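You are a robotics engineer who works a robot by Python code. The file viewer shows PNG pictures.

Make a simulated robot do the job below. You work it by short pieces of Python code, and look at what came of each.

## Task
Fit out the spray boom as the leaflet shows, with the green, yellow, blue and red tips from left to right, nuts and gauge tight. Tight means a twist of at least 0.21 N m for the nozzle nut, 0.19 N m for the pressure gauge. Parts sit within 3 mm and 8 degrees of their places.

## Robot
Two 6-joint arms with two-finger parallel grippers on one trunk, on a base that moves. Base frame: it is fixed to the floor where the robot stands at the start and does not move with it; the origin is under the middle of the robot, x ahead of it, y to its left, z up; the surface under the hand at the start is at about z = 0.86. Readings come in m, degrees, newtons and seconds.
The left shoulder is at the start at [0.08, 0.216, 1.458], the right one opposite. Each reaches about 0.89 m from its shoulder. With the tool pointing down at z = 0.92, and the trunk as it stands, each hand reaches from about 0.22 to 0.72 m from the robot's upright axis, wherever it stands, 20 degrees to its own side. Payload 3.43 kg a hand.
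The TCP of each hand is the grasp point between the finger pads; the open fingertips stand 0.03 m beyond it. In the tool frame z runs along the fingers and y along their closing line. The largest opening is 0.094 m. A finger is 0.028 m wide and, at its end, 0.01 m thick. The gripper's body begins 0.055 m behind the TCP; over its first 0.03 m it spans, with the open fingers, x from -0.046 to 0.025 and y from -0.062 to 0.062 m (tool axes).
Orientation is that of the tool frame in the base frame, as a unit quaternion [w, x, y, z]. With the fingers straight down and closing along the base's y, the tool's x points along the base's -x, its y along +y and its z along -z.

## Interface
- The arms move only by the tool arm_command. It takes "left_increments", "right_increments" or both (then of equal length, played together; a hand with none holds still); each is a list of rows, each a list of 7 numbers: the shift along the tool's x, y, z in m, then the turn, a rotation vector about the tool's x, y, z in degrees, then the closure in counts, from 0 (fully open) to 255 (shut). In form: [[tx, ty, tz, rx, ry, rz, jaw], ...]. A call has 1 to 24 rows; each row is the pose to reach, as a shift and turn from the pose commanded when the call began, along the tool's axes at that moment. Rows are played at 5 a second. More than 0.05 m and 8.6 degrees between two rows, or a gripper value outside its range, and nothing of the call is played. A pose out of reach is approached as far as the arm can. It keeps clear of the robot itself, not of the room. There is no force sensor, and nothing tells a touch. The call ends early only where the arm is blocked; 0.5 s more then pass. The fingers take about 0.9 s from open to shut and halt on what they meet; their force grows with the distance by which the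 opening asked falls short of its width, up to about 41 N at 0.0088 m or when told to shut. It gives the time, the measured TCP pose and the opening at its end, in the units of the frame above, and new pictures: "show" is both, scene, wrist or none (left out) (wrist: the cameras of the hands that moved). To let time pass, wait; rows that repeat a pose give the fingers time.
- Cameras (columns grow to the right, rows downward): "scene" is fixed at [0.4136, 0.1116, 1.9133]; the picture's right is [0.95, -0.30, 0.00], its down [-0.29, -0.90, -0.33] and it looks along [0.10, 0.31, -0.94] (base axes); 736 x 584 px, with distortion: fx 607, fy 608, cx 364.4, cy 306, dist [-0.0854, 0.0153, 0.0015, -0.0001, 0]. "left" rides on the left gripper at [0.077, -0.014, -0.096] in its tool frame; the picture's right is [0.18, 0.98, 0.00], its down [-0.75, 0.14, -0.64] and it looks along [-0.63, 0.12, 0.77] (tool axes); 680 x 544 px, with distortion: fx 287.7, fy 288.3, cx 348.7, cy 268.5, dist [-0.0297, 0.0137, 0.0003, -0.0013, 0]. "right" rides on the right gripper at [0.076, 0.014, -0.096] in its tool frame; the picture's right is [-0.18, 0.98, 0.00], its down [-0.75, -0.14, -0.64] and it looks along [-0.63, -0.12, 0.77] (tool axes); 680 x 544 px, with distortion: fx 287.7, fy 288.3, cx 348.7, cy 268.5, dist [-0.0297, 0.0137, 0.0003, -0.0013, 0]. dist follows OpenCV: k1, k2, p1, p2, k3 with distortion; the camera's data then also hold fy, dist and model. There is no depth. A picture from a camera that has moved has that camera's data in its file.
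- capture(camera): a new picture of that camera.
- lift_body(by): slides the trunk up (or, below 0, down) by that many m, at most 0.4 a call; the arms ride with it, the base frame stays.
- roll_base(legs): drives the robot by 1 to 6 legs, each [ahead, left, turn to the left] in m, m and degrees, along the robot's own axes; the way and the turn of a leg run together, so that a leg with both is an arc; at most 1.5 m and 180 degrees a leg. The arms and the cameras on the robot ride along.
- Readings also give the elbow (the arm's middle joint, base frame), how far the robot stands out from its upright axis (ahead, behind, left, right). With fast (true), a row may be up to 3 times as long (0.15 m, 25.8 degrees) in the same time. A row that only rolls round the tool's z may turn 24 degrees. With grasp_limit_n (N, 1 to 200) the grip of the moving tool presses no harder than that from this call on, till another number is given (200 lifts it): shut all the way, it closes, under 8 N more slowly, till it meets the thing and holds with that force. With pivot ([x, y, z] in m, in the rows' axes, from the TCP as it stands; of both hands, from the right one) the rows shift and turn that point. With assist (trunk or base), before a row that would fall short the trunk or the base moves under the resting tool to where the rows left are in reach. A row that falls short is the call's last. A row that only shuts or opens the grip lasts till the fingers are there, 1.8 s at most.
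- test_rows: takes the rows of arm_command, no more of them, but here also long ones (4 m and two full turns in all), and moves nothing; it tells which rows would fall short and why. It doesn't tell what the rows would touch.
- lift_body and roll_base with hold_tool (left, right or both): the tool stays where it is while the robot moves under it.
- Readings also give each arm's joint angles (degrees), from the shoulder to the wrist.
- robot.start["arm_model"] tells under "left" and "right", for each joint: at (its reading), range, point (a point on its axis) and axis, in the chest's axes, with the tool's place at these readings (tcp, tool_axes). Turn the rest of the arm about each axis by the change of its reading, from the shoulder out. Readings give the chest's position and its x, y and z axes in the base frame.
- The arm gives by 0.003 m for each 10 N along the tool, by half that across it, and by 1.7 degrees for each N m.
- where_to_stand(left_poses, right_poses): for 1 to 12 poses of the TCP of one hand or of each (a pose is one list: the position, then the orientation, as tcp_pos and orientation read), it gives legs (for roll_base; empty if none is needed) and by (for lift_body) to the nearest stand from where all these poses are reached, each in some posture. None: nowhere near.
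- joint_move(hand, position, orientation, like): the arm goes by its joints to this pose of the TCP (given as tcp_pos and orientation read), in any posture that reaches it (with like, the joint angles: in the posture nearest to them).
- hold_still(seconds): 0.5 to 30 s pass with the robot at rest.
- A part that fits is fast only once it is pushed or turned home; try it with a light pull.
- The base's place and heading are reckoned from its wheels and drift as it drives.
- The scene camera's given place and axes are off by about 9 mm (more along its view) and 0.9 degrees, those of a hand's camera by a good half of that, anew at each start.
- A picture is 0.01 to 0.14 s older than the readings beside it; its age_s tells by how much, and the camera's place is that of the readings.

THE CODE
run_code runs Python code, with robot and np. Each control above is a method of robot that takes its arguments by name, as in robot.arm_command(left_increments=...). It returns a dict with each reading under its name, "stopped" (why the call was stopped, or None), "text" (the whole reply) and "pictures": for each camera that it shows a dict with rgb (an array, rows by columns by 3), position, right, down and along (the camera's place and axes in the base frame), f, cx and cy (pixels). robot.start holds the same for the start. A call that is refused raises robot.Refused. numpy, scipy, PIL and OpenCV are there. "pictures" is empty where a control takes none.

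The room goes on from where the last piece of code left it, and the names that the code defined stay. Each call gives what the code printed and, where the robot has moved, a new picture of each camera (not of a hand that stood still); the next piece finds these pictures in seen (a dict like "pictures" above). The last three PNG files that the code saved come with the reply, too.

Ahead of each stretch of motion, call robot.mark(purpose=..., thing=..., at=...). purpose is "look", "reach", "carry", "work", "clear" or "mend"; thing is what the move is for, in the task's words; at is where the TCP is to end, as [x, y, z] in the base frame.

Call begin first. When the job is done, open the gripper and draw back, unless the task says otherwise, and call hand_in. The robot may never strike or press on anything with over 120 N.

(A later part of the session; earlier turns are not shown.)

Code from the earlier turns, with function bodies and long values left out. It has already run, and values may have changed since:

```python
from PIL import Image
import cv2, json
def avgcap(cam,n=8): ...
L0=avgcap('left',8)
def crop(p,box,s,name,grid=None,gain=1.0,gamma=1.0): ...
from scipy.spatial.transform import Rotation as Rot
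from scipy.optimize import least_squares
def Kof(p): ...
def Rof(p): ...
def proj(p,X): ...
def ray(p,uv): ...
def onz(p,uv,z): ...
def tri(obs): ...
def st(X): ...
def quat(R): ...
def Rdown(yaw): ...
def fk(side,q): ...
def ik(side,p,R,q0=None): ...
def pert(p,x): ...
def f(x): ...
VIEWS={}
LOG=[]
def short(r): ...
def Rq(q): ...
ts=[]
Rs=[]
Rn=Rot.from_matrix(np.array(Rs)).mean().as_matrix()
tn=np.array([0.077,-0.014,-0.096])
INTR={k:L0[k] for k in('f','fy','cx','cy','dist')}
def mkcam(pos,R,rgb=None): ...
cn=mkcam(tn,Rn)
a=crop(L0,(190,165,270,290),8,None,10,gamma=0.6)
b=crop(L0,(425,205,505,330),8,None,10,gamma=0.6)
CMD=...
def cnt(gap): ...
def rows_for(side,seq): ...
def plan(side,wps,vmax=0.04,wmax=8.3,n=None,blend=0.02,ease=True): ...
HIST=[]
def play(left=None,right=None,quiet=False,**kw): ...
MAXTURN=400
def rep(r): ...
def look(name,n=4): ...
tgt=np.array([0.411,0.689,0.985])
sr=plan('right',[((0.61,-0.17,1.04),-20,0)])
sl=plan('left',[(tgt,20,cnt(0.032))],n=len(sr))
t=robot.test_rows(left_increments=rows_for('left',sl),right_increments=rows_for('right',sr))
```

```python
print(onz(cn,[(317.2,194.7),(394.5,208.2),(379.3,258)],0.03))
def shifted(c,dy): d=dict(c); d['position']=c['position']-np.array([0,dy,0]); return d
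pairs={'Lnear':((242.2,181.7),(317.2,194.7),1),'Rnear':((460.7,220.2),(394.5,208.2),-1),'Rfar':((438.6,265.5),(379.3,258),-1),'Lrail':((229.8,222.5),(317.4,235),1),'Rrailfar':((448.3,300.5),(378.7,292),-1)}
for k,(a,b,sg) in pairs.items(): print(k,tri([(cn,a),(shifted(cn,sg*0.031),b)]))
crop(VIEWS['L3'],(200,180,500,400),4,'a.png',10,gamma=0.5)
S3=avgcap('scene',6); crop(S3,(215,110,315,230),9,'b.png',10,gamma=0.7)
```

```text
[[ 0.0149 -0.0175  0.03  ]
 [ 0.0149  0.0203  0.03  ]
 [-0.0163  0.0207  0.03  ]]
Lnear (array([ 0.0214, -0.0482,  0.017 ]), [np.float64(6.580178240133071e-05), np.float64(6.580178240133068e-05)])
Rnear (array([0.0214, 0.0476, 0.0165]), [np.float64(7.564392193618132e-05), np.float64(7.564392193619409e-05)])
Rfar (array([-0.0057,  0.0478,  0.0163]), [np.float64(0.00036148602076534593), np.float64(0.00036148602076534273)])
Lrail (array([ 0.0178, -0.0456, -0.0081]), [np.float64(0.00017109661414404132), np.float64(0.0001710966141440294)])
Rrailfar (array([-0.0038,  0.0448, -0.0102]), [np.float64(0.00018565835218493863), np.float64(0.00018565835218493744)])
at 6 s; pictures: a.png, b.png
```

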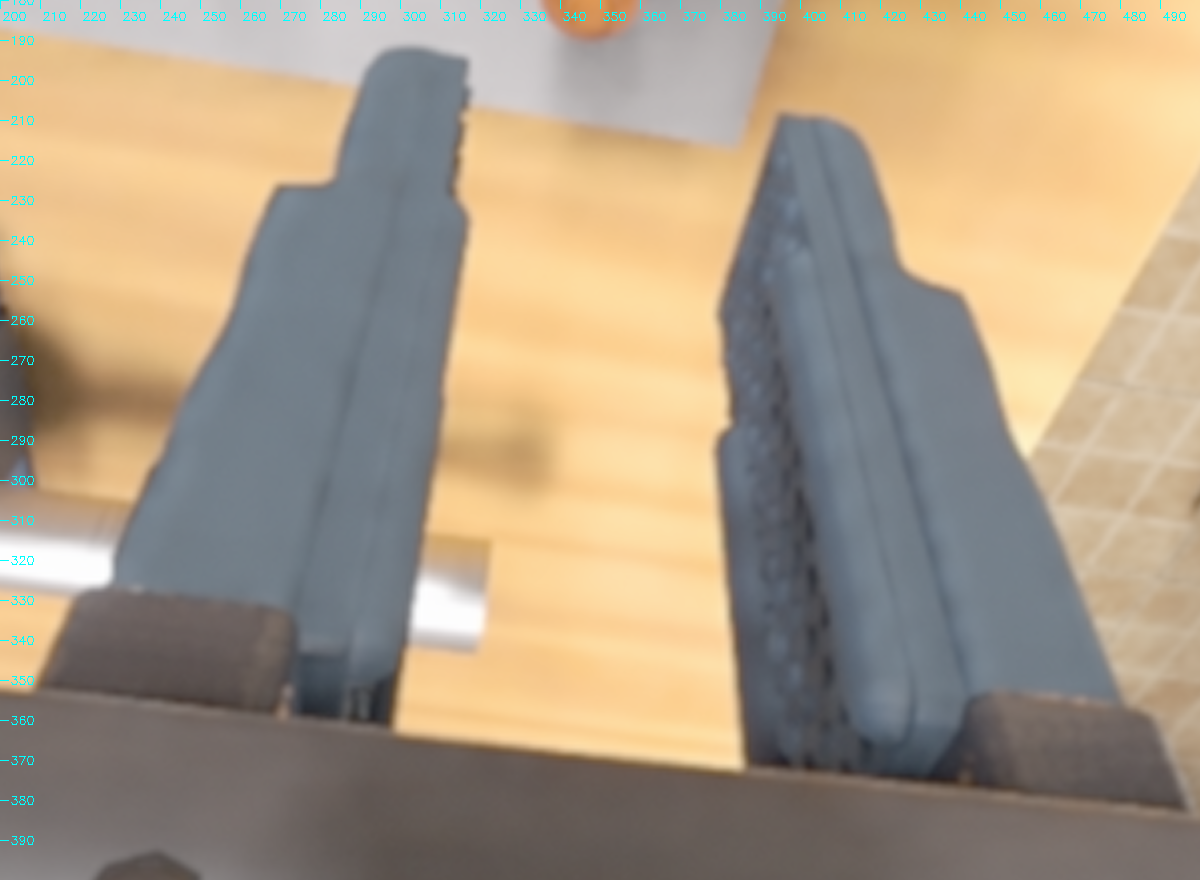

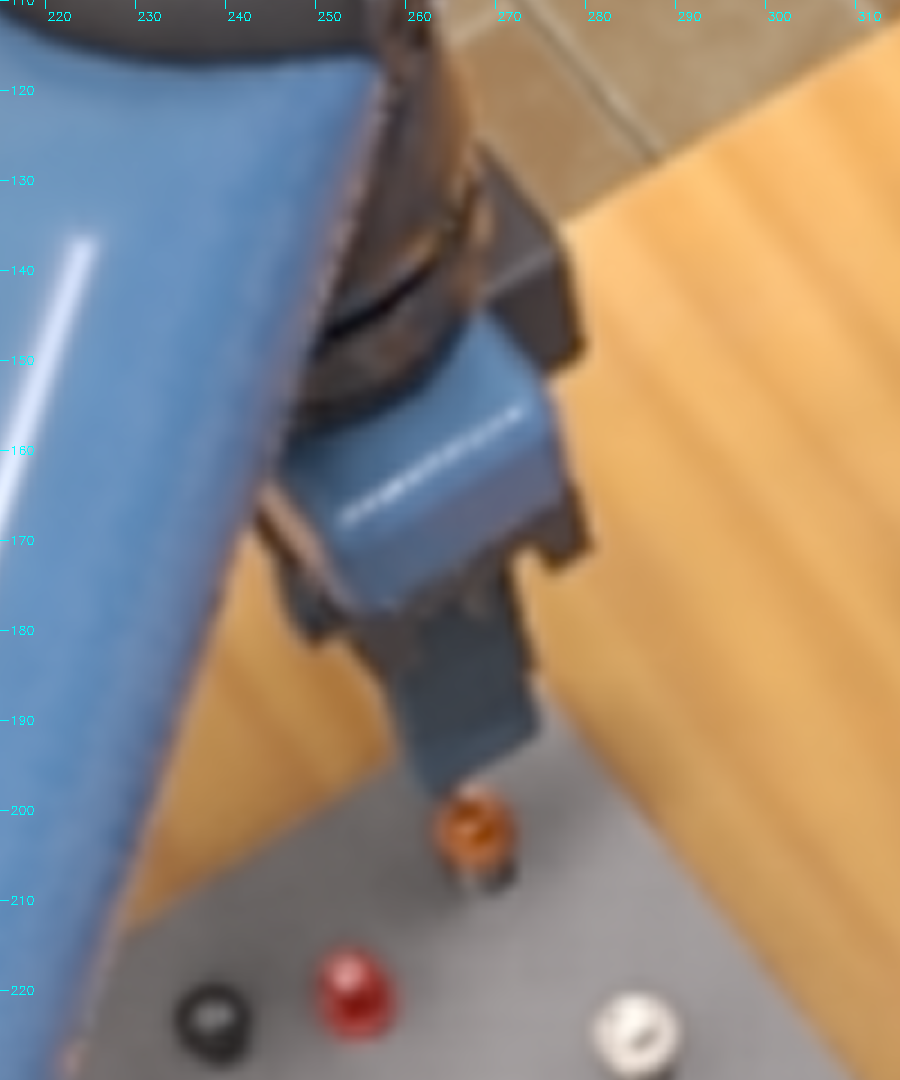

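```python
import time
HE=dict(t=np.array([0.069,-0.0138,-0.0825]),R=Rn.copy())
def toolpose(v):
    d=v.get('dev',np.zeros(6)); c=v['cmd']
    return c['p']+d[:3], Rot.from_rotvec(d[3:]).as_matrix()@Rdown(c['yaw'])
def camof(v,he=None):
    he=he or HE; p,R=toolpose(v); return mkcam(p+R@he['t'],R@he['R'],v['rgb'])
def gripmask(gap,grow=3):
    m=np.zeros((544,680),np.uint8); c=mkcam(HE['t'],HE['R'])
    cv2.fillPoly(m,[np.int32([[0,544],[0,465],[85,339],[604,393],[680,497],[680,544]])],1)
    for sg in(-1,1):
        for (x0,x1,y0,y1,z0,z1) in [(-.014,.014,.001,.0115,0.0,.0305),(-.014,.014,-.002,.021,-.06,.008),(-.014,.014,.0,.026,-.06,-.015),(-.02,.02,.003,.028,-.06,-.038)]:
            X=np.array([[x,sg*(gap/2+y),z] for x in(x0,x1) for y in(y0,y1) for z in(z0,z1)])
            cv2.fillConvexPoly(m,cv2.convexHull(np.int32(np.round(proj(c,X)))),1)
    return cv2.dilate(m,np.ones((2*grow+1,2*grow+1),np.uint8))>0
# shapes in mm, z measured from the reference point (top face of the main disc)
SH={'gasket':dict(ro=7.5,ri=4.0,t=2.0,rp=6.0,h=13.),
    'strainer':dict(rf=7.5,tf=1.5,rm=5.0,h=20.,rs=3.3,hs=5.),
    'tip':dict(rf=7.5,tf=2.0,rb=5.2,rb1=4.8,h1=11.,rt=3.6,h=14.,rw=2.1),
    'nut':dict(ro=15.5,ri=5.8,h=23.),
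    'noz':dict(ro=10.,ri=5.5,h=28.),
    'screw':dict(r=4.5,h=2.),
    'port':dict(ro=11.,ri=6.3,h=15.,d=10.),
    'gauge':dict(ro=25.,rd=23.,h=20.)}
def prims(ty,s):
    if ty=='gasket': return [('d',0,s['ri'],s['ro']),('c',0,s['ro'],-s['t'],s['ro']),('c',0,s['ri'],-s['t'],s['ri']),('d',-s['t'],0,s['rp']),('c',-s['t'],s['rp'],-s['h'],s['rp'])]
    if ty=='strainer': return [('d',0,0,s['rf']),('c',0,s['rf'],-s['tf'],s['rf']),('c',-s['tf'],s['rm'],-s['h'],s['rm']),('c',0,s['rs'],s['hs'],s['rs']),('d',s['hs'],0,s['rs'])]
    if ty=='tip':
        H=s['h']; return [('d',0,0.7,s['rw']),('d',0.0,0,0.7),('d',0,s['rw'],s['rt']),('c',0,s['rt'],s['h1']-H,s['rb1']),('c',s['h1']-H,s['rb1'],s['tf']-H,s['rb']),('d',s['tf']-H,0,s['rf']),('c',s['tf']-H,s['rf'],-H,s['rf'])]
    if ty in('nut','noz'): return [('d',0,s['ri'],s['ro']),('c',0,s['ro'],-s['h'],s['ro']),('c',0,s['ri'],-s['h'],s['ri']),('d',-s['h']+0.01,0,s['ri'])]
    if ty=='port': return [('d',0,s['ri'],s['ro']),('c',0,s['ro'],-s['h'],s['ro']),('c',0,s['ri'],-s['d'],s['ri']),('d',-s['d'],0,s['ri'])]
    if ty=='gauge': return [('d',0,s['rd'],s['ro']),('d',0,1.5,s['rd']),('d',0,0,1.5),('c',0,s['ro'],-s['h'],s['ro'])]
    if ty=='screw': return [('d',0,0,s['r']*0.6),('c',0,s['r']*0.6,-s['h'],s['r'])]
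def cast(P,o,D):
    # o: camera origin in object frame (mm), D: N x 3 ray directions
    N=len(D); tb=np.full(N,1e9,np.float32); lab=np.full(N,-1,np.int8)
    dx,dy,dz=D[:,0],D[:,1],D[:,2]; o=o.astype(np.float64)
    a0=dx*dx+dy*dy; b0=o[0]*dx+o[1]*dy; c0=o[0]**2+o[1]**2
    for i,p in enumerate(P):
        if p[0]=='d':
            t=(p[1]-o[2])/dz; r2=a0*t*t+2*b0*t+c0; ok=(r2>=p[2]**2)&(r2<=p[3]**2)&(t<tb)&(t>0)
            tb[ok]=t[ok]; lab[ok]=i
        else:
            _,z0,r0,z1,r1=p; k=(r1-r0)/(z1-z0) if z1!=z0 else 0; e=r0+k*(o[2]-z0); g=k*dz
            a=a0-g*g; b=b0-e*g; c=c0-e*e; ds=b*b-a*c; m=ds>0; sq=np.sqrt(np.where(m,ds,0))
            for t in((-b-sq)/a,(-b+sq)/a):
                z=o[2]+t*dz; ok=m&(z>=min(z0,z1))&(z<=max(z0,z1))&(t<tb)&(t>0); tb[ok]=t[ok]; lab[ok]=i
    return lab,tb
BLUR=1.1; SS=3
class Patch:
    def __init__(s,cam,ty,X,gap,sh=None,margin=4,extra=None,zmin=None,P=None):
        s.cam=cam; s.ty=ty; s.X=np.array(X,float); P=P or prims(ty,sh or SH[ty]); pts=[]
        for p in P:
            for z,r in([(p[1],p[3])] if p[0]=='d' else [(p[1],p[2]),(p[3],p[4])]):
                if zmin is not None: z=max(z,zmin)
                a=np.linspace(0,6.283,24); pts.append(np.c_[r*np.cos(a),r*np.sin(a),np.full(24,z)])
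        W=s.X+np.vstack(pts)/1000; s.ok=False
        cc=(W-cam['position'])@Rof(cam)
        if cc[:,2].min()<0.02 or np.abs(cc[:,:2]/cc[:,2:]).max()>1.5: return
        uv=proj(cam,W); x0,y0=np.floor(uv.min(0)-margin-4).astype(int); x1,y1=np.ceil(uv.max(0)+margin+4).astype(int)
        if x1<5 or y1<5 or x0>675 or y0>539: return
        s.box=(x0,y0,x1,y1); w,h=x1-x0,y1-y0
        m=np.zeros((h,w),np.uint8); cv2.fillConvexPoly(m,cv2.convexHull(np.int32(np.round(uv-[x0,y0]))),1)
        m=cv2.dilate(m,cv2.getStructuringElement(cv2.MORPH_ELLIPSE,(2*margin+1,)*2))>0
        U,V=np.meshgrid(np.arange(x0,x1),np.arange(y0,y1)); ins=(U>=1)&(U<679)&(V>=1)&(V<543)
        Uc,Vc=np.clip(U,0,679),np.clip(V,0,543); gm=gripmask(gap) if extra is None else extra
        s.m=m&ins&~gm[Vc,Uc]; s.frac=s.m.sum()/m.sum()
        if s.frac<0.3: return
        s.img=cam['rgb'][Vc,Uc]; s.ok=True; s.h,s.w=h,w
        us=x0+(np.arange(w*SS)+.5)/SS-.5; vs=y0+(np.arange(h*SS)+.5)/SS-.5; a,b=np.meshgrid(us,vs)
        rs=np.random.RandomState(0); a=a+rs.uniform(-.5,.5,a.shape)/SS; b=b+rs.uniform(-.5,.5,a.shape)/SS
        s.D=ray(cam,np.c_[a.ravel(),b.ravel()]); s.u=(U-U.mean())/w*2; s.v=(V-V.mean())/h*2
        s.Rc=Rof(cam); s.depth=((s.X-cam['position'])@s.Rc)[2]; s.wt=np.ones(s.m.sum())
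    def moved(s,d): return s.X+(s.Rc[:,0]*d[0]+s.Rc[:,1]*d[1])*s.depth/s.cam['f']
    def res(s,d,sh=None,blur=None,full=False,P=None,X=None):
        P=P or prims(s.ty,sh or SH[s.ty]); o=(s.cam['position']-(s.moved(d) if X is None else X))*1000
        lab,t=cast(P,o,s.D); hx=o[0]+t*s.D[:,0]; hy=o[1]+t*s.D[:,1]; r=np.hypot(hx,hy)+1e-6; nx,ny=hx/r,hy/r
        def dn(a): return cv2.GaussianBlur(cv2.resize(a.reshape(s.h*SS,s.w*SS).astype(np.float32),(s.w,s.h),interpolation=cv2.INTER_AREA),(0,0),blur or BLUR)
        bg=dn(lab<0); B=[bg,bg*s.u,bg*s.v,bg*s.u*s.v,bg*s.u**2,bg*s.v**2]; reg=[1e-4,1e-2,1e-2,1e-2,1e-2,1e-2]
        for i,p in enumerate(P):
            m=(lab==i); b=dn(m); B.append(b); reg.append(1e-4)
            if p[0]=='c' and abs(p[1]-p[3])>2.6: B+=[dn(m*nx),dn(m*ny)]; reg+=[0.05,0.05]
            elif p[0]=='d' and p[3]>5: B+=[b*s.u,b*s.v]; reg+=[0.05,0.05]
        A=np.stack([b[s.m] for b in B],1).astype(np.float64); Y=s.img[s.m]; w=s.wt[:,None]
        c=np.linalg.solve((A*w).T@(A*w)+np.diag(reg),(A*w).T@(Y*w))
        if full: return np.stack(B,-1)@c
        return ((A@c-Y)*w).ravel()
    def coarse(s,rng=6):
        best=min(((np.sum(s.res((a,b),blur=2.0)**2),a,b) for a in range(-rng,rng+1,3) for b in range(-rng,rng+1,3))); return np.array(best[1:],float)
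    def fit(s,d=(0,0),it=6,sh=None):
        d=np.array(d,float)
        for i in range(it):
            r=s.res(d,sh); J=np.stack([(s.res(d+e*.25,sh)-s.res(d-e*.25,sh))/.5 for e in np.eye(2)],1)
            st_=-np.linalg.solve(J.T@J,J.T@r); d+=np.clip(st_,-1.5,1.5)
            if np.abs(st_).max()<0.02: break
        s.d=d; s.rms=np.sqrt(np.mean(r**2)); s.uv=proj(s.cam,s.moved(d))[0]; return s.uv
    def show(s,size=160,**k):
        mod=s.res(s.d,full=True,**k); mod[~s.m]=s.img[~s.m]*0.5
        return np.vstack([cv2.resize((255*(np.clip(a,0,255)/255)**0.7).astype(np.uint8),(size,size),interpolation=cv2.INTER_CUBIC) for a in(s.img,mod)])
def sheet(ps,name,cols=10,size=140):
    ims=[p.show(size) for p in ps]
    while len(ims)%cols: ims.append(np.zeros_like(ims[0]))
    Image.fromarray(np.vstack([np.hstack(ims[i:i+cols]) for i in range(0,len(ims),cols)])).save(name)
# hand-picked first observations
OBS0={'L2':{'g1':(211.7,90.5),'g2':(292,73),'g3':(377.5,55.5),'g4':(468.5,37.5),'blue':(322,131.5),'yellow':(362.5,123.5),'red':(452,91.5),'green':(190,184.5),'o1':(314,171),'w2':(387,159),'o2':(463.5,146.5),'n1':(151,129),'n2':(83.5,163.5),'n3':(24,189.5),'z1':(406,328),'z2':(260,343),'sL':(329,250)},
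'L1':{'g1':(192,104.7),'g2':(285,85.5),'g3':(385,65.3),'g4':(492.5,43.5),'blue':(320.5,151.5),'yellow':(367.5,141.5),'red':(471,106),'w2':(394.5,181),'o2':(482.5,168),'sL':(328,273.5),'z1':(414.5,366.5)},
'L3':{'g3':(251,19),'g4':(371,46),'red':(342,105),'yellow':(224.5,103),'blue':(166,93),'w1':(39,123),'o1':(149,142.5),'w2':(252.5,160),'o2':(347.7,176.5),'sL':(182,246),'z2':(22,347)},
'L0':{'g1':(333.7,239),'g2':(405.9,229.5),'g4':(561,208),'green':(296.3,299.8),'blue':(422.7,267.8),'red':(540.5,243),'w1':(347.3,302.5),'o1':(410,294.5),'o2':(543,279),'n1':(277.6,268.7),'sL':(400.7,335.8)}}
for k in sorted({k for o in OBS0.values() for k in o}):
    ob=[(camof(VIEWS[v]),o[k]) for v,o in OBS0.items() if k in o]
    if len(ob)>1: X,e=tri(ob); print(k,X,np.round(np.array(e)*1000,1))
```

```text
blue [0.4253 0.5795 0.8851] [1.  1.8 0.5 0.4]
g1 [0.4136 0.4963 0.8788] [1.4 1.3 0.4]
g2 [0.3923 0.5538 0.8799] [1.4 1.5 0.2]
g3 [0.371  0.61   0.8869] [1.3 1.3 0.1]
g4 [0.35   0.6664 0.8826] [0.5 1.6 1.  1.3]
green [0.4889 0.4704 0.8837] [0.3 0.3]
n1 [0.444  0.4524 0.8919] [0.2 0.2]
o1 [0.455  0.5764 0.89  ] [0.2 0.3 0.3]
o2 [0.4134 0.6891 0.8914] [0.4 1.5 0.7 0.9]
red [0.3806 0.6666 0.8871] [0.4 1.5 0.8 1.2]
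sL [0.5518 0.6014 0.8631] [0.7 0.9 1.  0.3]
w1 [0.4768 0.5203 0.889 ] [0.4 0.4]
w2 [0.434  0.6332 0.8918] [0.7 1.  0.5]
yellow [0.413  0.6091 0.8882] [1.1 1.2 0.4]
z1 [0.5613 0.6801 0.9536] [0.5 0.5]
z2 [0.6094 0.5449 0.953 ] [1.2 1.2]
at 6 s; pictures: none, as the robot has not moved
```

```python
TY={**{f'g{i}':'gasket' for i in range(1,5)},**{k:'tip' for k in('green','yellow','blue','red')},**{k:'strainer' for k in('o1','o2','w1','w2')},**{f'n{i}':'nut' for i in range(1,5)},**{f'z{i}':'noz' for i in range(1,5)},'sL':'screw','sR':'screw','sL2':'screw','sR2':'screw','port':'port','gauge':'gauge'}
MAP={}
for k in TY:
    ob=[(camof(VIEWS[v]),o[k]) for v,o in OBS0.items() if k in o]
    if len(ob)>1: MAP[k]=tri(ob)[0]
for k in('n2','n3'): MAP[k]=onz(camof(VIEWS['L2']),OBS0['L2'][k],0.893)
OBS={v:{k:(np.array(uv,float),0.8) for k,uv in o.items()} for v,o in OBS0.items()}
FING=[((242.2,181.7),0.094,1,-1),((317.2,194.7),0.032,1,-1),((460.7,220.2),0.094,1,1),((394.5,208.2),0.032,1,1),((438.6,265.5),0.094,-1,1),((379.3,258),0.032,-1,1),((244.6,236),0.094,-1,-1)]
FP=np.array([0.0137,0.001,0.03,0.0])
from scipy.sparse import lil_matrix
SIGP,SIGR=0.0006,np.radians(0.12)
def BA(verbose=True):
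    global FP
    vs=[v for v in OBS if len(OBS[v])>0]; ks=[k for k in MAP if any(k in OBS[v] for v in vs)]
    x0=np.r_[HE['t'],Rot.from_matrix(HE['R']@Rn.T).as_rotvec(),FP,np.concatenate([VIEWS[v].get('dev',np.zeros(6)) for v in vs]),np.concatenate([MAP[k] for k in ks])]
    nv_=len(vs); ki={k:i for i,k in enumerate(ks)}
    pre=[(np.array([ki[k] for k in OBS[v] if k in ki]),np.array([OBS[v][k][0] for k in OBS[v] if k in ki]),np.array([OBS[v][k][1] for k in OBS[v] if k in ki])) for v in vs]
    Rd=[Rdown(VIEWS[v]['cmd']['yaw']) for v in vs]
    groups={}
    for k in ks: groups.setdefault(TY[k],[]).append(ki[k])
    def f(x,split=False):
        t=x[:3]; Rh=Rot.from_rotvec(x[3:6]).as_matrix()@Rn; fp=x[6:10]; dv=x[10:10+6*nv_].reshape(-1,6); X=x[10+6*nv_:].reshape(-1,3); out=[]; pv={}
        RR=Rot.from_rotvec(dv[:,3:]).as_matrix()
        for i,v in enumerate(vs):
            R=RR[i]@Rd[i]; c=mkcam(VIEWS[v]['cmd']['p']+dv[i,:3]+R@t,R@Rh); idx,uv,sg=pre[i]
            e=(proj(c,X[idx])-uv); pv[v]=e; e=e/sg[:,None]; n=np.linalg.norm(e,axis=1,keepdims=True)+1e-9
            out.append((e*np.sqrt(2*4*(np.sqrt(1+n*n/4)-1))/n).ravel())
            sp,sr_=VIEWS[v].get('sig',(SIGP,SIGR)); out.append(np.r_[dv[i,:3]/sp,dv[i,3:]/sr_])
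        c=mkcam(t,Rh); e=proj(c,[[fp[3]+sx*fp[0],sy*(g/2+fp[1]),fp[2]] for _,g,sx,sy in FING])-np.array([a[0] for a in FING]); pv['fing']=e
        out.append(e.ravel()/0.4); out.append([(fp[0]-.014)/.001,(fp[1]-.001)/.001,(fp[2]-.03)/.0003,fp[3]/.0004]); out.append(x[3:6]/np.radians(0.6))
        for g in groups.values():
            if len(g)>1: out.append((X[g,2]-X[g,2].mean())/0.0001)
        if split: return pv
        return np.concatenate(out)
    VIEWS['L0']['sig']=(np.array([0.004,0.004,0.0006]),np.radians([0.15,0.15,0.5]))
    s=least_squares(f,x0,x_scale=0.001,method='lm',max_nfev=4000)
    x=s.x; HE['t']=x[:3].copy(); HE['R']=Rot.from_rotvec(x[3:6]).as_matrix()@Rn; FP=x[6:10].copy()
    for i,v in enumerate(vs): VIEWS[v]['dev']=x[10+6*i:16+6*i].copy()
    for k,X in zip(ks,x[10+6*nv_:].reshape(-1,3)): MAP[k]=X.copy()
    if verbose:
        sd=np.sqrt(np.diag(np.linalg.pinv(s.jac.T@s.jac))); pv=f(x,True)
        print('cost',round(s.cost,1),'HE t',HE['t']*1000,'+-',np.round(sd[:3]*1000,2),'rot',np.degrees(x[3:6]),'+-',np.round(np.degrees(sd[3:6]),2),'FP',FP*1000,'fing rms',np.sqrt(np.mean(pv['fing']**2)).round(2))
        for v in vs[-verbose if verbose>1 else 0:]: d=VIEWS[v]['dev']; print(v,len(OBS[v]),'rms',np.sqrt(np.mean(pv[v]**2)).round(2),'dev',np.round(d[:3]*1000,2),np.round(np.degrees(d[3:]),2))
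    return s
def pmap(ks=None):
    for k in ks or MAP: print(k,MAP[k],end=' | ')
    print()
BA(); pmap()
t0=time.time(); PS={}
for v in OBS:
    c=camof(VIEWS[v])
    for k in MAP:
        p=Patch(c,TY[k],MAP[k],VIEWS[v]['gap'])
        if p.ok and p.frac>0.7: p.fit(); PS[v,k]=p
print(len(PS),time.time()-t0)
sheet([PS[k] for k in PS if k[0] in('L3','L2','L1')][:40],'a.png')
```

```text
cost 18.4 HE t [ 68.8323 -12.9289 -82.8124] +- [0.9  0.49 0.72] rot [0.4083 0.0906 0.0095] +- [0.18 0.36 0.13] FP [13.5557  0.9459 30.0006 -0.0764] fing rms 0.37
L2 17 rms 0.34 dev [ 0.8   0.53 -0.61] [ 0.07 -0.04 -0.03]
L1 11 rms 0.28 dev [-0.79 -1.04  0.39] [-0.06  0.03 -0.  ]
L3 11 rms 0.29 dev [-0.06  0.49  0.32] [-0.01 -0.02  0.03]
L0 11 rms 0.22 dev [ 2.24  1.04 -0.1 ] [-0.04  0.   -0.  ]
g1 [0.4126 0.4967 0.8832] | g2 [0.3919 0.5532 0.8832] | g3 [0.3713 0.6093 0.8832] | g4 [0.3504 0.6655 0.8832] | green [0.4882 0.4712 0.8863] | yellow [0.4135 0.6085 0.8863] | blue [0.4253 0.579  0.8863] | red [0.381  0.6661 0.8864] | o1 [0.4557 0.5762 0.8904] | o2 [0.4139 0.6888 0.8904] | w1 [0.4768 0.5203 0.8904] | w2 [0.4346 0.6328 0.8904] | n1 [0.444  0.4534 0.8943] | z1 [0.5589 0.6785 0.9546] | z2 [0.6079 0.5454 0.9546] | sL [0.5518 0.6005 0.8633] | n2 [0.4812 0.3931 0.8943] | n3 [0.5149 0.3342 0.8943] | 
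52 2.803638219833374
at 6 s; pictures: a.png
```

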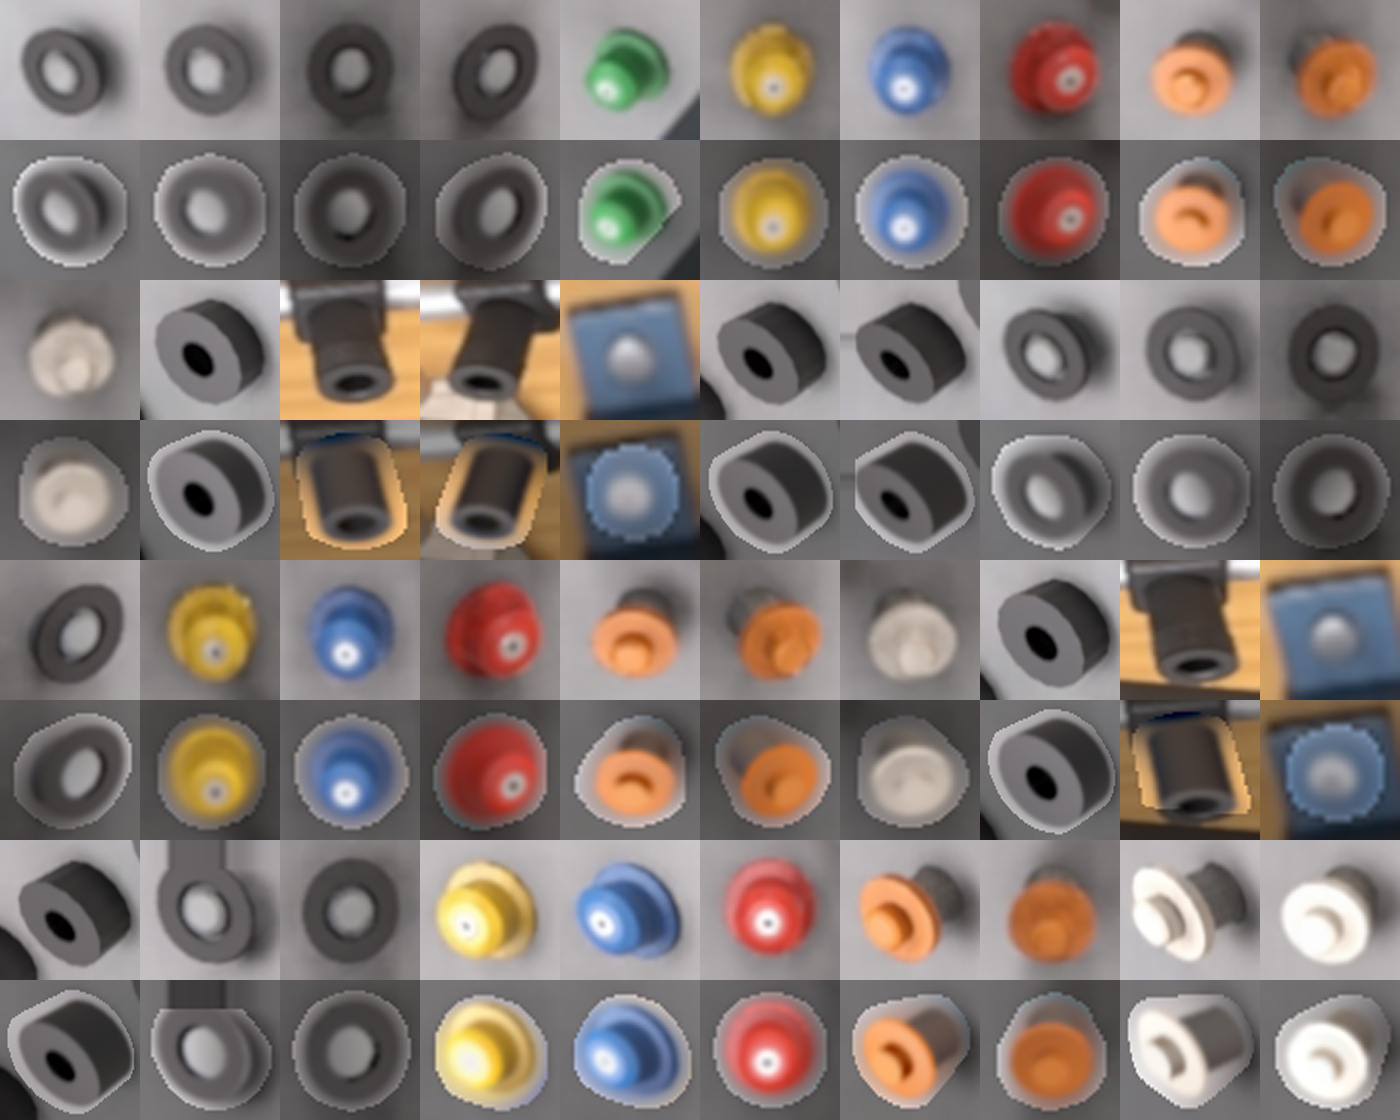

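```python
def fitshape(ty,ps,keys,it=5,sh=None,fitblur=False):
    global BLUR
    sh=sh or SH[ty]
    for _ in range(it):
        nk=len(keys)+fitblur; H=np.eye(nk)*20.; g=np.zeros(nk); loc=[]; tot=0;n=0
        for p in ps:
            r=p.res(p.d,sh); Jd=np.stack([(p.res(p.d+e*.25,sh)-p.res(p.d-e*.25,sh))/.5 for e in np.eye(2)],1); Js=[]
            for k in keys:
                a=dict(sh);b=dict(sh); a[k]+=.15; b[k]-=.15; Js.append((p.res(p.d,a)-p.res(p.d,b))/.3)
            if fitblur: Js.append((p.res(p.d,sh,blur=BLUR+.05)-p.res(p.d,sh,blur=BLUR-.05))/.1)
            Js=np.stack(Js,1); A=np.linalg.inv(Jd.T@Jd); B=Jd.T@Js; w=1/np.mean(r**2)
            H+=w*(Js.T@Js-B.T@A@B); g+=w*(Js.T@r-B.T@A@(Jd.T@r)); loc.append((A,B,Jd.T@r)); tot+=r@r;n+=len(r)
        st_=np.clip(-np.linalg.solve(H,g),-1,1)
        for k,d in zip(keys,st_): sh[k]=float(sh[k]+d)
        if fitblur: BLUR+=st_[-1]
        for p,(A,B,jr) in zip(ps,loc): p.d=p.d+np.clip(-A@(jr+B@st_),-1,1)
    print(ty,{k:round(v,2) for k,v in sh.items()},'rms',round(np.sqrt(tot/n),2),'blur',round(BLUR,2))
ZMIN={'noz':-10,'port':-6,'gauge':-8}
def measure(v,ks=None,minfrac=0.7,coarse=False,extra=None):
    c=camof(VIEWS[v]); o=OBS.setdefault(v,{})
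    for k in ks or list(MAP):
        p=Patch(c,TY[k],MAP[k],VIEWS[v]['gap'],zmin=ZMIN.get(TY[k]),extra=extra,margin=3 if TY[k]=='screw' else 4)
        if p.ok and p.frac>minfrac:
            p.fit(p.coarse() if coarse else (0,0)); PS[v,k]=p; o[k]=(p.uv,(0.2 if p.frac>0.95 else 0.35)*(1.6 if TY[k]=='screw' else 1))
SH['strainer'].update(rm=4.5,h=17); SH['gasket'].update(h=10)
for rnd in range(2):
    PS={}
    for v in list(OBS): OBS[v]={}; measure(v)
    g=lambda ty:[p for k,p in PS.items() if p.ty==ty and p.frac>0.9]
    fitshape('nut',g('nut'),['ro','ri','h'],3,fitblur=True)
    fitshape('gasket',g('gasket'),['ro','ri','t','rp','h'],3)
    fitshape('strainer',g('strainer'),['rf','tf','rm','h','rs','hs'],3)
    fitshape('tip',g('tip'),['rf','tf','rb','rb1','h1','rt','h','rw'],3)
    fitshape('noz',[p for p in PS.values() if p.ty=='noz'],['ro','ri'],3)
    fitshape('screw',g('screw'),['r'],2)
    for v in list(OBS): measure(v)
    BA()
pmap()
sheet([PS[k] for k in PS if k[0] in('L3','L2','L0')][:40],'a.png')
```

```text
nut {'ro': 15.64, 'ri': 5.87, 'h': 22.43} rms 5.5 blur 0.94
gasket {'ro': 7.82, 'ri': 3.49, 't': 1.61, 'rp': 6.34, 'h': 11.66} rms 6.91 blur 0.94
strainer {'rf': 8.27, 'tf': 2.1, 'rm': 5.28, 'h': 18.0, 'rs': 3.87, 'hs': 6.2} rms 10.34 blur 0.94
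tip {'rf': 8.03, 'tf': 1.87, 'rb': 5.56, 'rb1': 5.5, 'h1': 12.42, 'rt': 3.64, 'h': 15.06, 'rw': 2.17} rms 7.05 blur 0.94
noz {'ro': 10.93, 'ri': 5.27, 'h': 28.0} rms 9.96 blur 0.94
screw {'r': 3.96, 'h': 2.0} rms 9.21 blur 0.94
cost 42.9 HE t [ 69.2024 -12.7337 -82.6084] +- [0.76 0.38 0.67] rot [ 0.4824 -0.0963  0.0414] +- [0.13 0.28 0.12] FP [13.5786  0.9413 30.0002 -0.0871] fing rms 0.39
L2 17 rms 0.16 dev [ 0.92  0.99 -0.93] [-0.03 -0.02  0.03]
L1 14 rms 0.13 dev [-0.96 -1.57  0.9 ] [-0.02  0.03  0.  ]
L3 11 rms 0.34 dev [0.   0.58 0.23] [-0.01 -0.03 -0.03]
L0 10 rms 0.21 dev [ 1.71  0.38 -0.2 ] [ 0.03 -0.03 -0.  ]
nut {'ro': 15.84, 'ri': 5.94, 'h': 22.63} rms 5.39 blur 0.96
gasket {'ro': 8.03, 'ri': 3.32, 't': 1.95, 'rp': 6.91, 'h': 11.33} rms 6.28 blur 0.96
strainer {'rf': 8.33, 'tf': 3.49, 'rm': 5.72, 'h': 20.98, 'rs': 3.95, 'hs': 6.15} rms 8.8 blur 0.96
tip {'rf': 8.06, 'tf': 1.83, 'rb': 5.49, 'rb1': 5.6, 'h1': 12.9, 'rt': 3.63, 'h': 15.51, 'rw': 2.14} rms 6.29 blur 0.96
noz {'ro': 10.94, 'ri': 5.26, 'h': 28.0} rms 10.93 blur 0.96
screw {'r': 3.58, 'h': 2.0} rms 7.55 blur 0.96
cost 35.0 HE t [ 68.9249 -12.8558 -82.7602] +- [0.76 0.38 0.67] rot [0.4396 0.0397 0.0158] +- [0.13 0.28 0.12] FP [13.5614  0.9444 30.     -0.0867] fing rms 0.38
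L2 17 rms 0.09 dev [ 0.94  0.92 -0.91] [ 0.01 -0.03  0.02]
L1 14 rms 0.1 dev [-1.07 -1.53  1.02] [-0.   -0.    0.02]
L3 11 rms 0.2 dev [0.08 0.59 0.21] [-0.05  0.05 -0.03]
L0 10 rms 0.28 dev [ 1.9   0.87 -0.32] [-0.04 -0.08  0.  ]
g1 [0.4129 0.4966 0.884 ] | g2 [0.3921 0.5529 0.8839] | g3 [0.3713 0.6093 0.884 ] | g4 [0.3505 0.6655 0.884 ] | green [0.488  0.4708 0.8871] | yellow [0.4134 0.6082 0.8871] | blue [0.4254 0.5787 0.8871] | red [0.3807 0.6658 0.8872] | o1 [0.4561 0.5765 0.8907] | o2 [0.4142 0.689  0.8907] | w1 [0.4769 0.5203 0.8907] | w2 [0.4353 0.6327 0.8907] | n1 [0.445  0.453  0.8934] | z1 [0.5604 0.6789 0.955 ] | z2 [0.609 0.546 0.955] | sL [0.552  0.5998 0.8643] | n2 [0.4824 0.3932 0.8934] | n3 [0.5163 0.3335 0.8934] |
at 6 s; pictures: a.png
```

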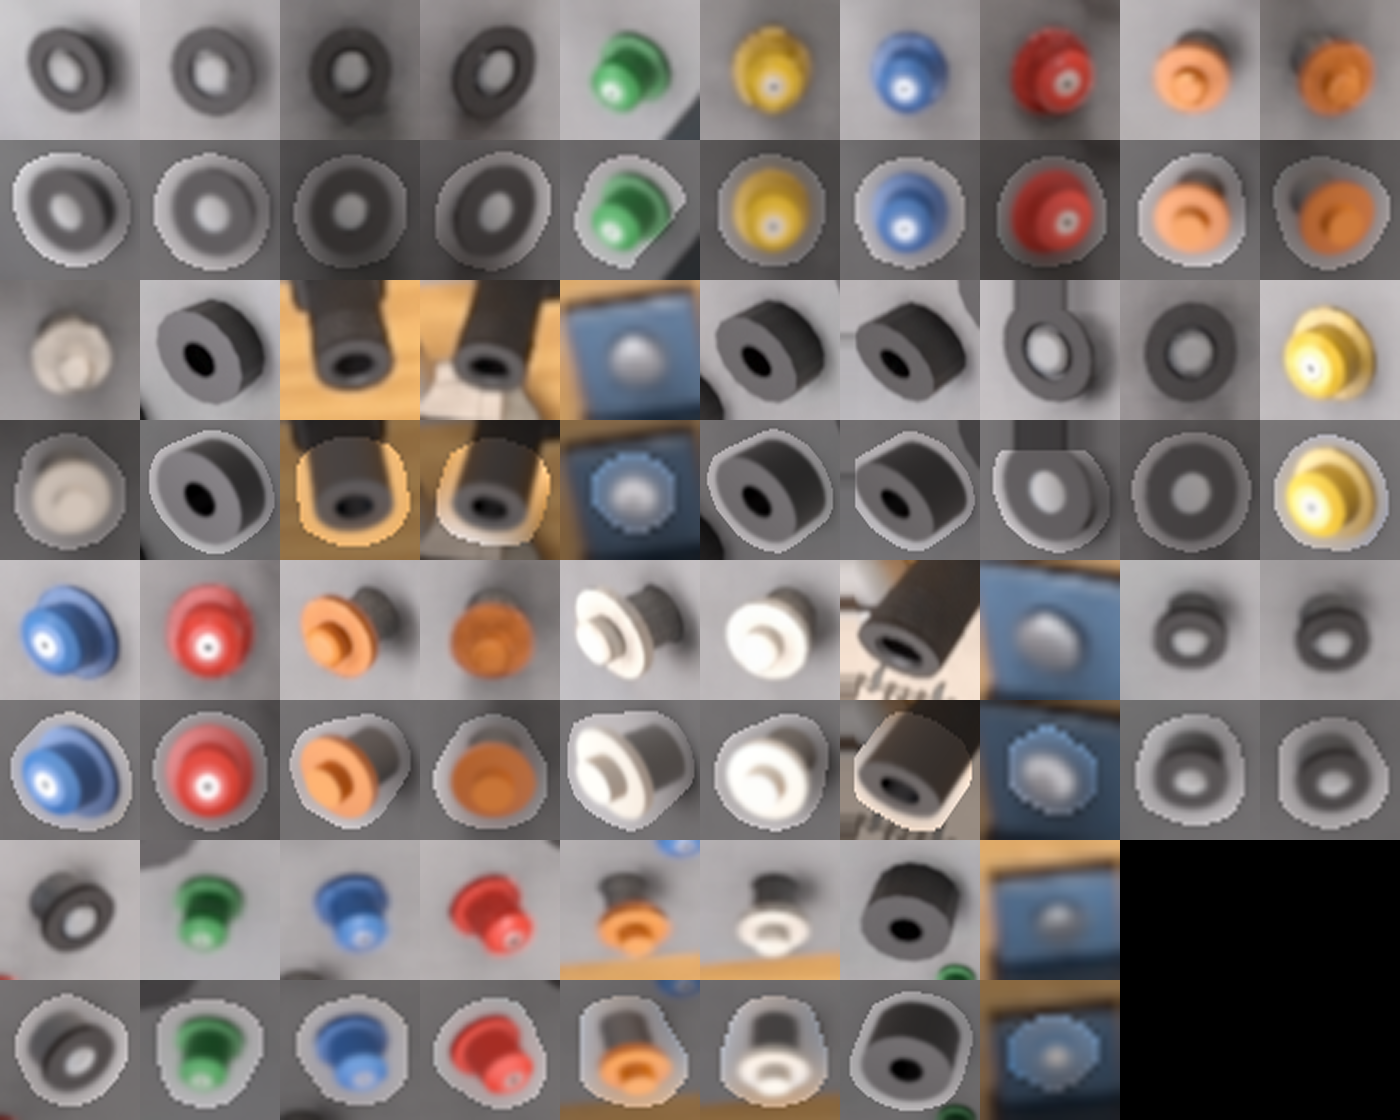

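```python
VIEWS['L1']['sig']=(0.002,np.radians(0.2))
a=crop(VIEWS['L3'],(10,95,90,150),10,None,10,gamma=0.6); b=crop(VIEWS['L3'],(120,110,200,165),10,None,10,gamma=0.6)
c=crop(VIEWS['L0'],(510,245,590,300),10,None,10,gamma=0.6); d=crop(VIEWS['L0'],(520,180,600,235),10,None,10,gamma=0.6)
Image.fromarray(np.vstack([np.hstack([a,b]),np.hstack([c,d])])).save('a.png')
a=crop(VIEWS['L3'],(215,0,295,55),10,None,10,gamma=0.5); b=crop(VIEWS['L3'],(330,20,410,75),10,None,10,gamma=0.5)
c=crop(VIEWS['L3'],(0,310,80,365),10,None,10,gamma=0.5); d=crop(VIEWS['L2'],(365,290,445,345),10,None,10,gamma=0.5)
Image.fromarray(np.vstack([np.hstack([a,b]),np.hstack([c,d])])).save('b.png')
```

```text
at 6 s; pictures: a.png, b.png
```

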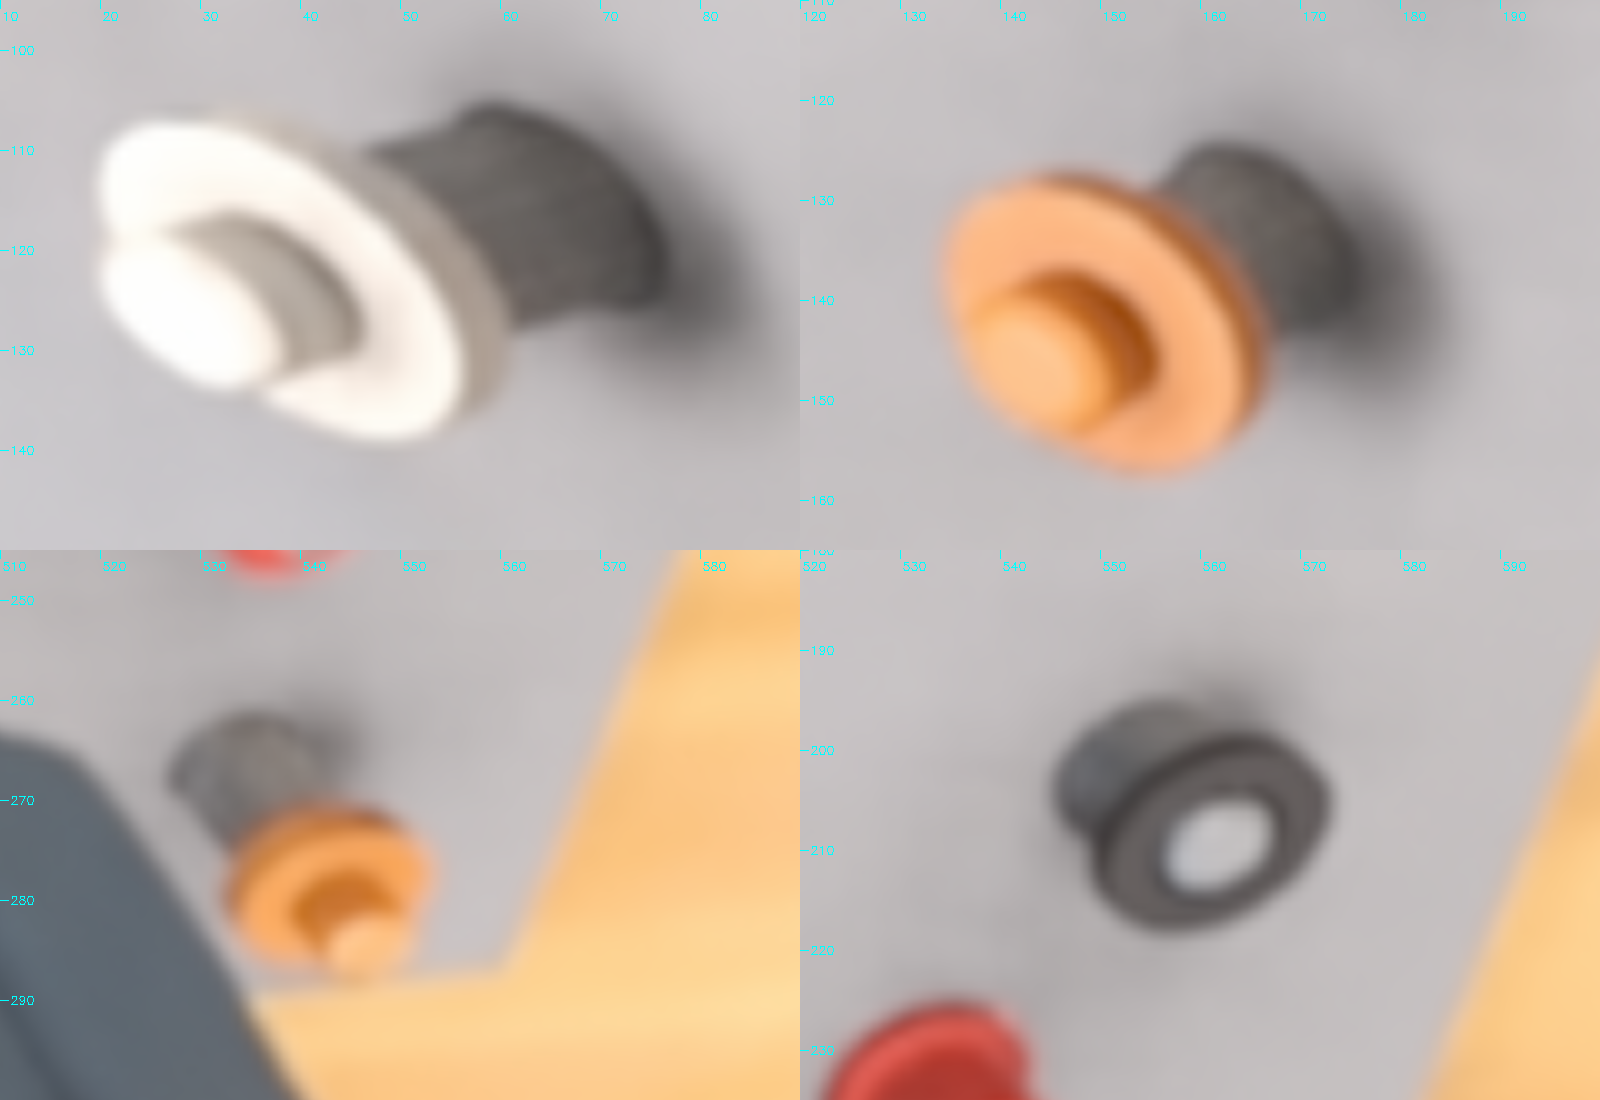

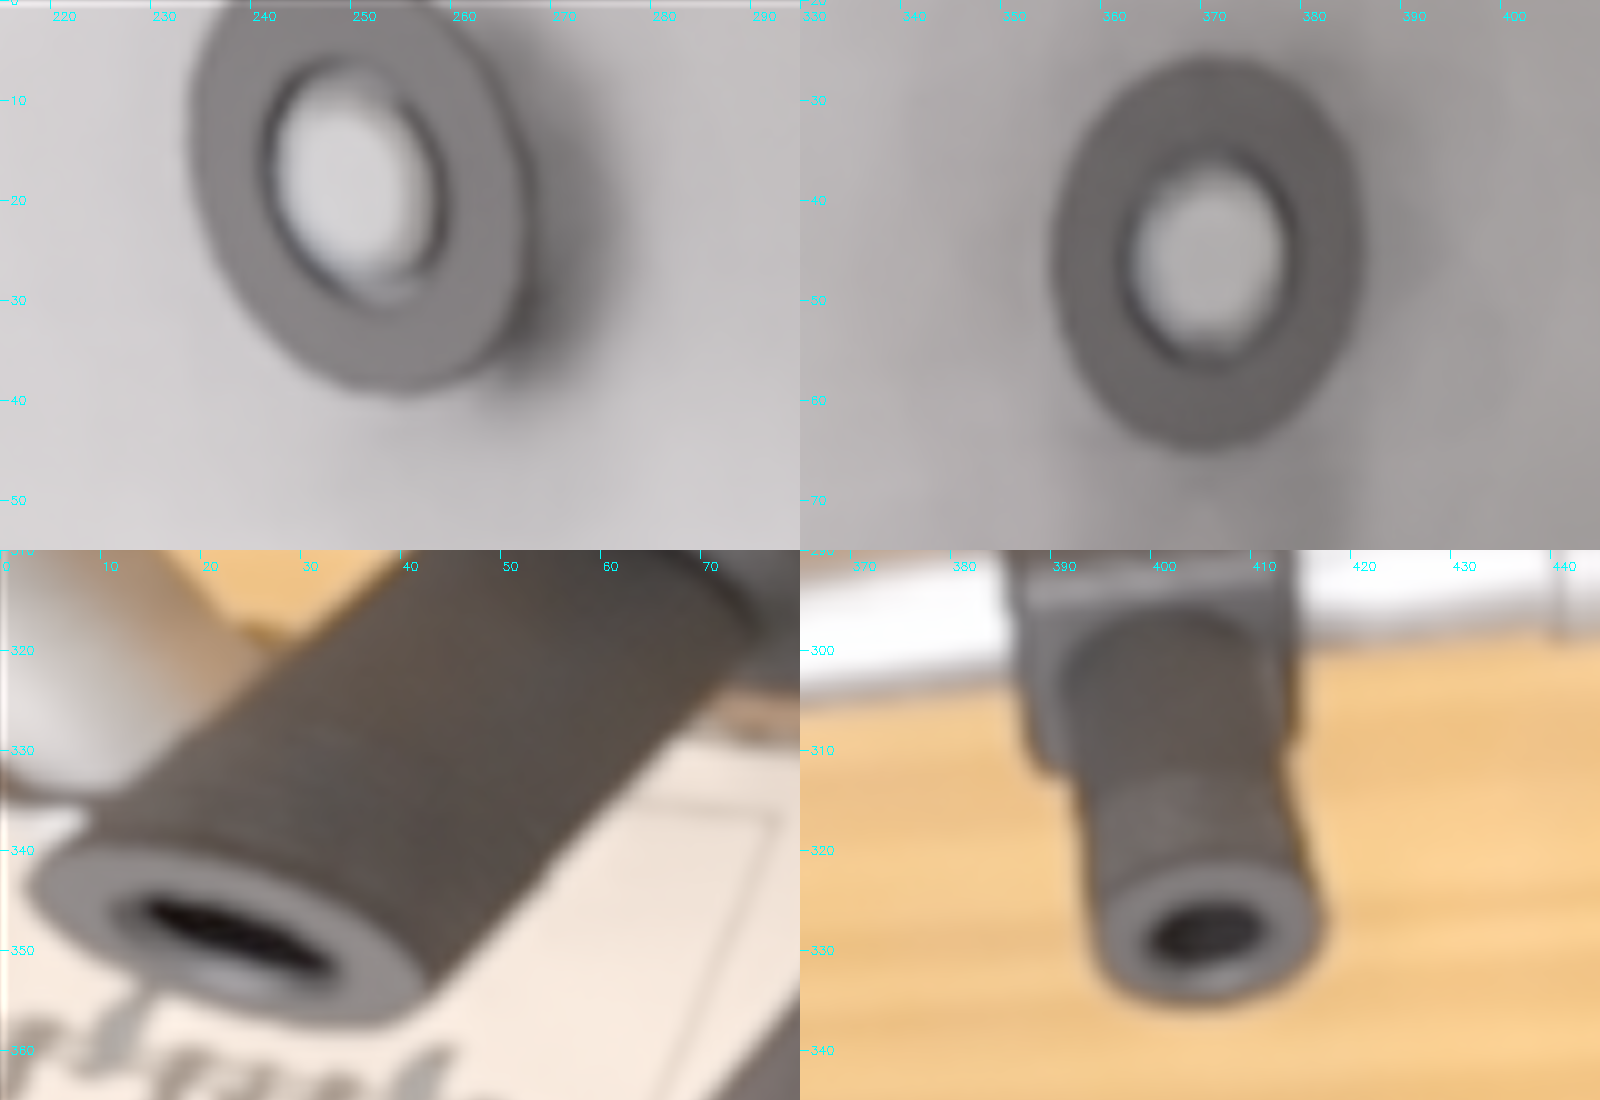

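```python
_prims0=prims
SH['strainer']=dict(rf=8.2,tf=2.5,rm=4.9,h=19.7,rs=3.8,hs=6.1,rc=6.0,hc=3.0)
SH['noz']=dict(ro=10.9,ri=5.3,rc=6.5,hc=1.2,h=28.)
SH['gasket']=dict(ro=8.0,ri=4.2,t=2.0,rp=6.5,h=12.5,rn=3.5,hn=0.1)
def prims(ty,s):
    if ty=='strainer': return [('d',0,0,s['rf']),('c',0,s['rf'],-s['tf'],s['rf']),('c',-s['tf'],s['rm'],-s['h'],s['rm']),('c',0,s['rs'],s['hs'],s['rs']),('d',s['hs'],0,s['rs'])]+([('d',s['hc']-s['h'],0,s['rc']),('c',s['hc']-s['h'],s['rc'],-s['h'],s['rc'])] if s['rc']>0 else [])
    if ty=='noz': return [('d',0,s['rc'],s['ro']),('c',0,s['ro'],-s['h'],s['ro']),('c',0,s['rc'],-s['hc'],s['ri']),('c',-s['hc'],s['ri'],-s['h'],s['ri']),('d',-s['h']+.01,0,s['ri'])]
    if ty=='gasket': return [('d',0,s['ri'],s['ro']),('c',0,s['ro'],-s['t'],s['ro']),('c',0,s['ri'],-s['t'],s['ri']),('d',-s['t'],0,s['rp']),('c',-s['t'],s['rp'],-s['h'],s['rp']),('d',s['hn'],0,s['rn']),('c',s['hn'],s['rn'],-s['t'],s['rn'])]
    return _prims0(ty,s)
tgt=MAP['o2']+[0,0,0.0312]
robot.mark(purpose='reach',thing='orange strainer',at=list(tgt))
r=play(plan('left',[(tgt+[0,0,0.03],None,None),(tgt,20,cnt(0.026))],vmax=0.022),grasp_limit_n=15); look('L4',6)
measure('L4'); BA(); pmap(OBS['L4'])
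def intool(v,X): p,R=toolpose(VIEWS[v]); return R.T@(X-p)*1000
print('strainer in tool',intool('L4',MAP['o2']))
crop(VIEWS['L4'],(270,160,440,290),7,'a.png',10,gamma=0.7)
```

```text
t=7.8 cmd=[0.4142 0.689  0.9219] yaw=20.0 meas-cmd mm=[ 0.4 -0.6 -2.4] rot=[ 0.11  0.02 -0.19] gap=0.0259 q=[55.8, 14.3, 0.0, 77.1, -0.1, -91.3, -36.1] chest=1.4965
cost 38.3 HE t [ 69.6868 -12.7125 -82.6092] +- [0.7  0.34 0.65] rot [ 0.4825 -0.2119  0.0662] +- [0.11 0.24 0.12] FP [13.6132  0.9824 29.9998  0.0705] fing rms 0.39
L2 17 rms 0.12 dev [ 0.42  0.68 -0.28] [0.03 0.03 0.04]
L1 14 rms 0.12 dev [-1.6  -1.98  1.75] [0.1  0.   0.05]
L3 11 rms 0.22 dev [-0.28  0.42  0.73] [-0.09  0.08 -0.01]
L0 10 rms 0.23 dev [1.25 0.61 0.05] [-0.   -0.05 -0.02]
L4 8 rms 0.29 dev [-0.02 -0.93 -0.66] [ 0.02 -0.14 -0.08]
g4 [0.3501 0.6652 0.8846] | yellow [0.4131 0.6079 0.8877] | blue [0.425  0.5784 0.8878] | red [0.3804 0.6655 0.8878] | o1 [0.4557 0.5762 0.8917] | o2 [0.4138 0.6887 0.8916] | w2 [0.4349 0.6325 0.8916] | sL [0.5519 0.5992 0.8649] | 
strainer in tool [ 0.2238  0.7402 29.6372]
at 8 s; pictures: scene, left, a.png
```

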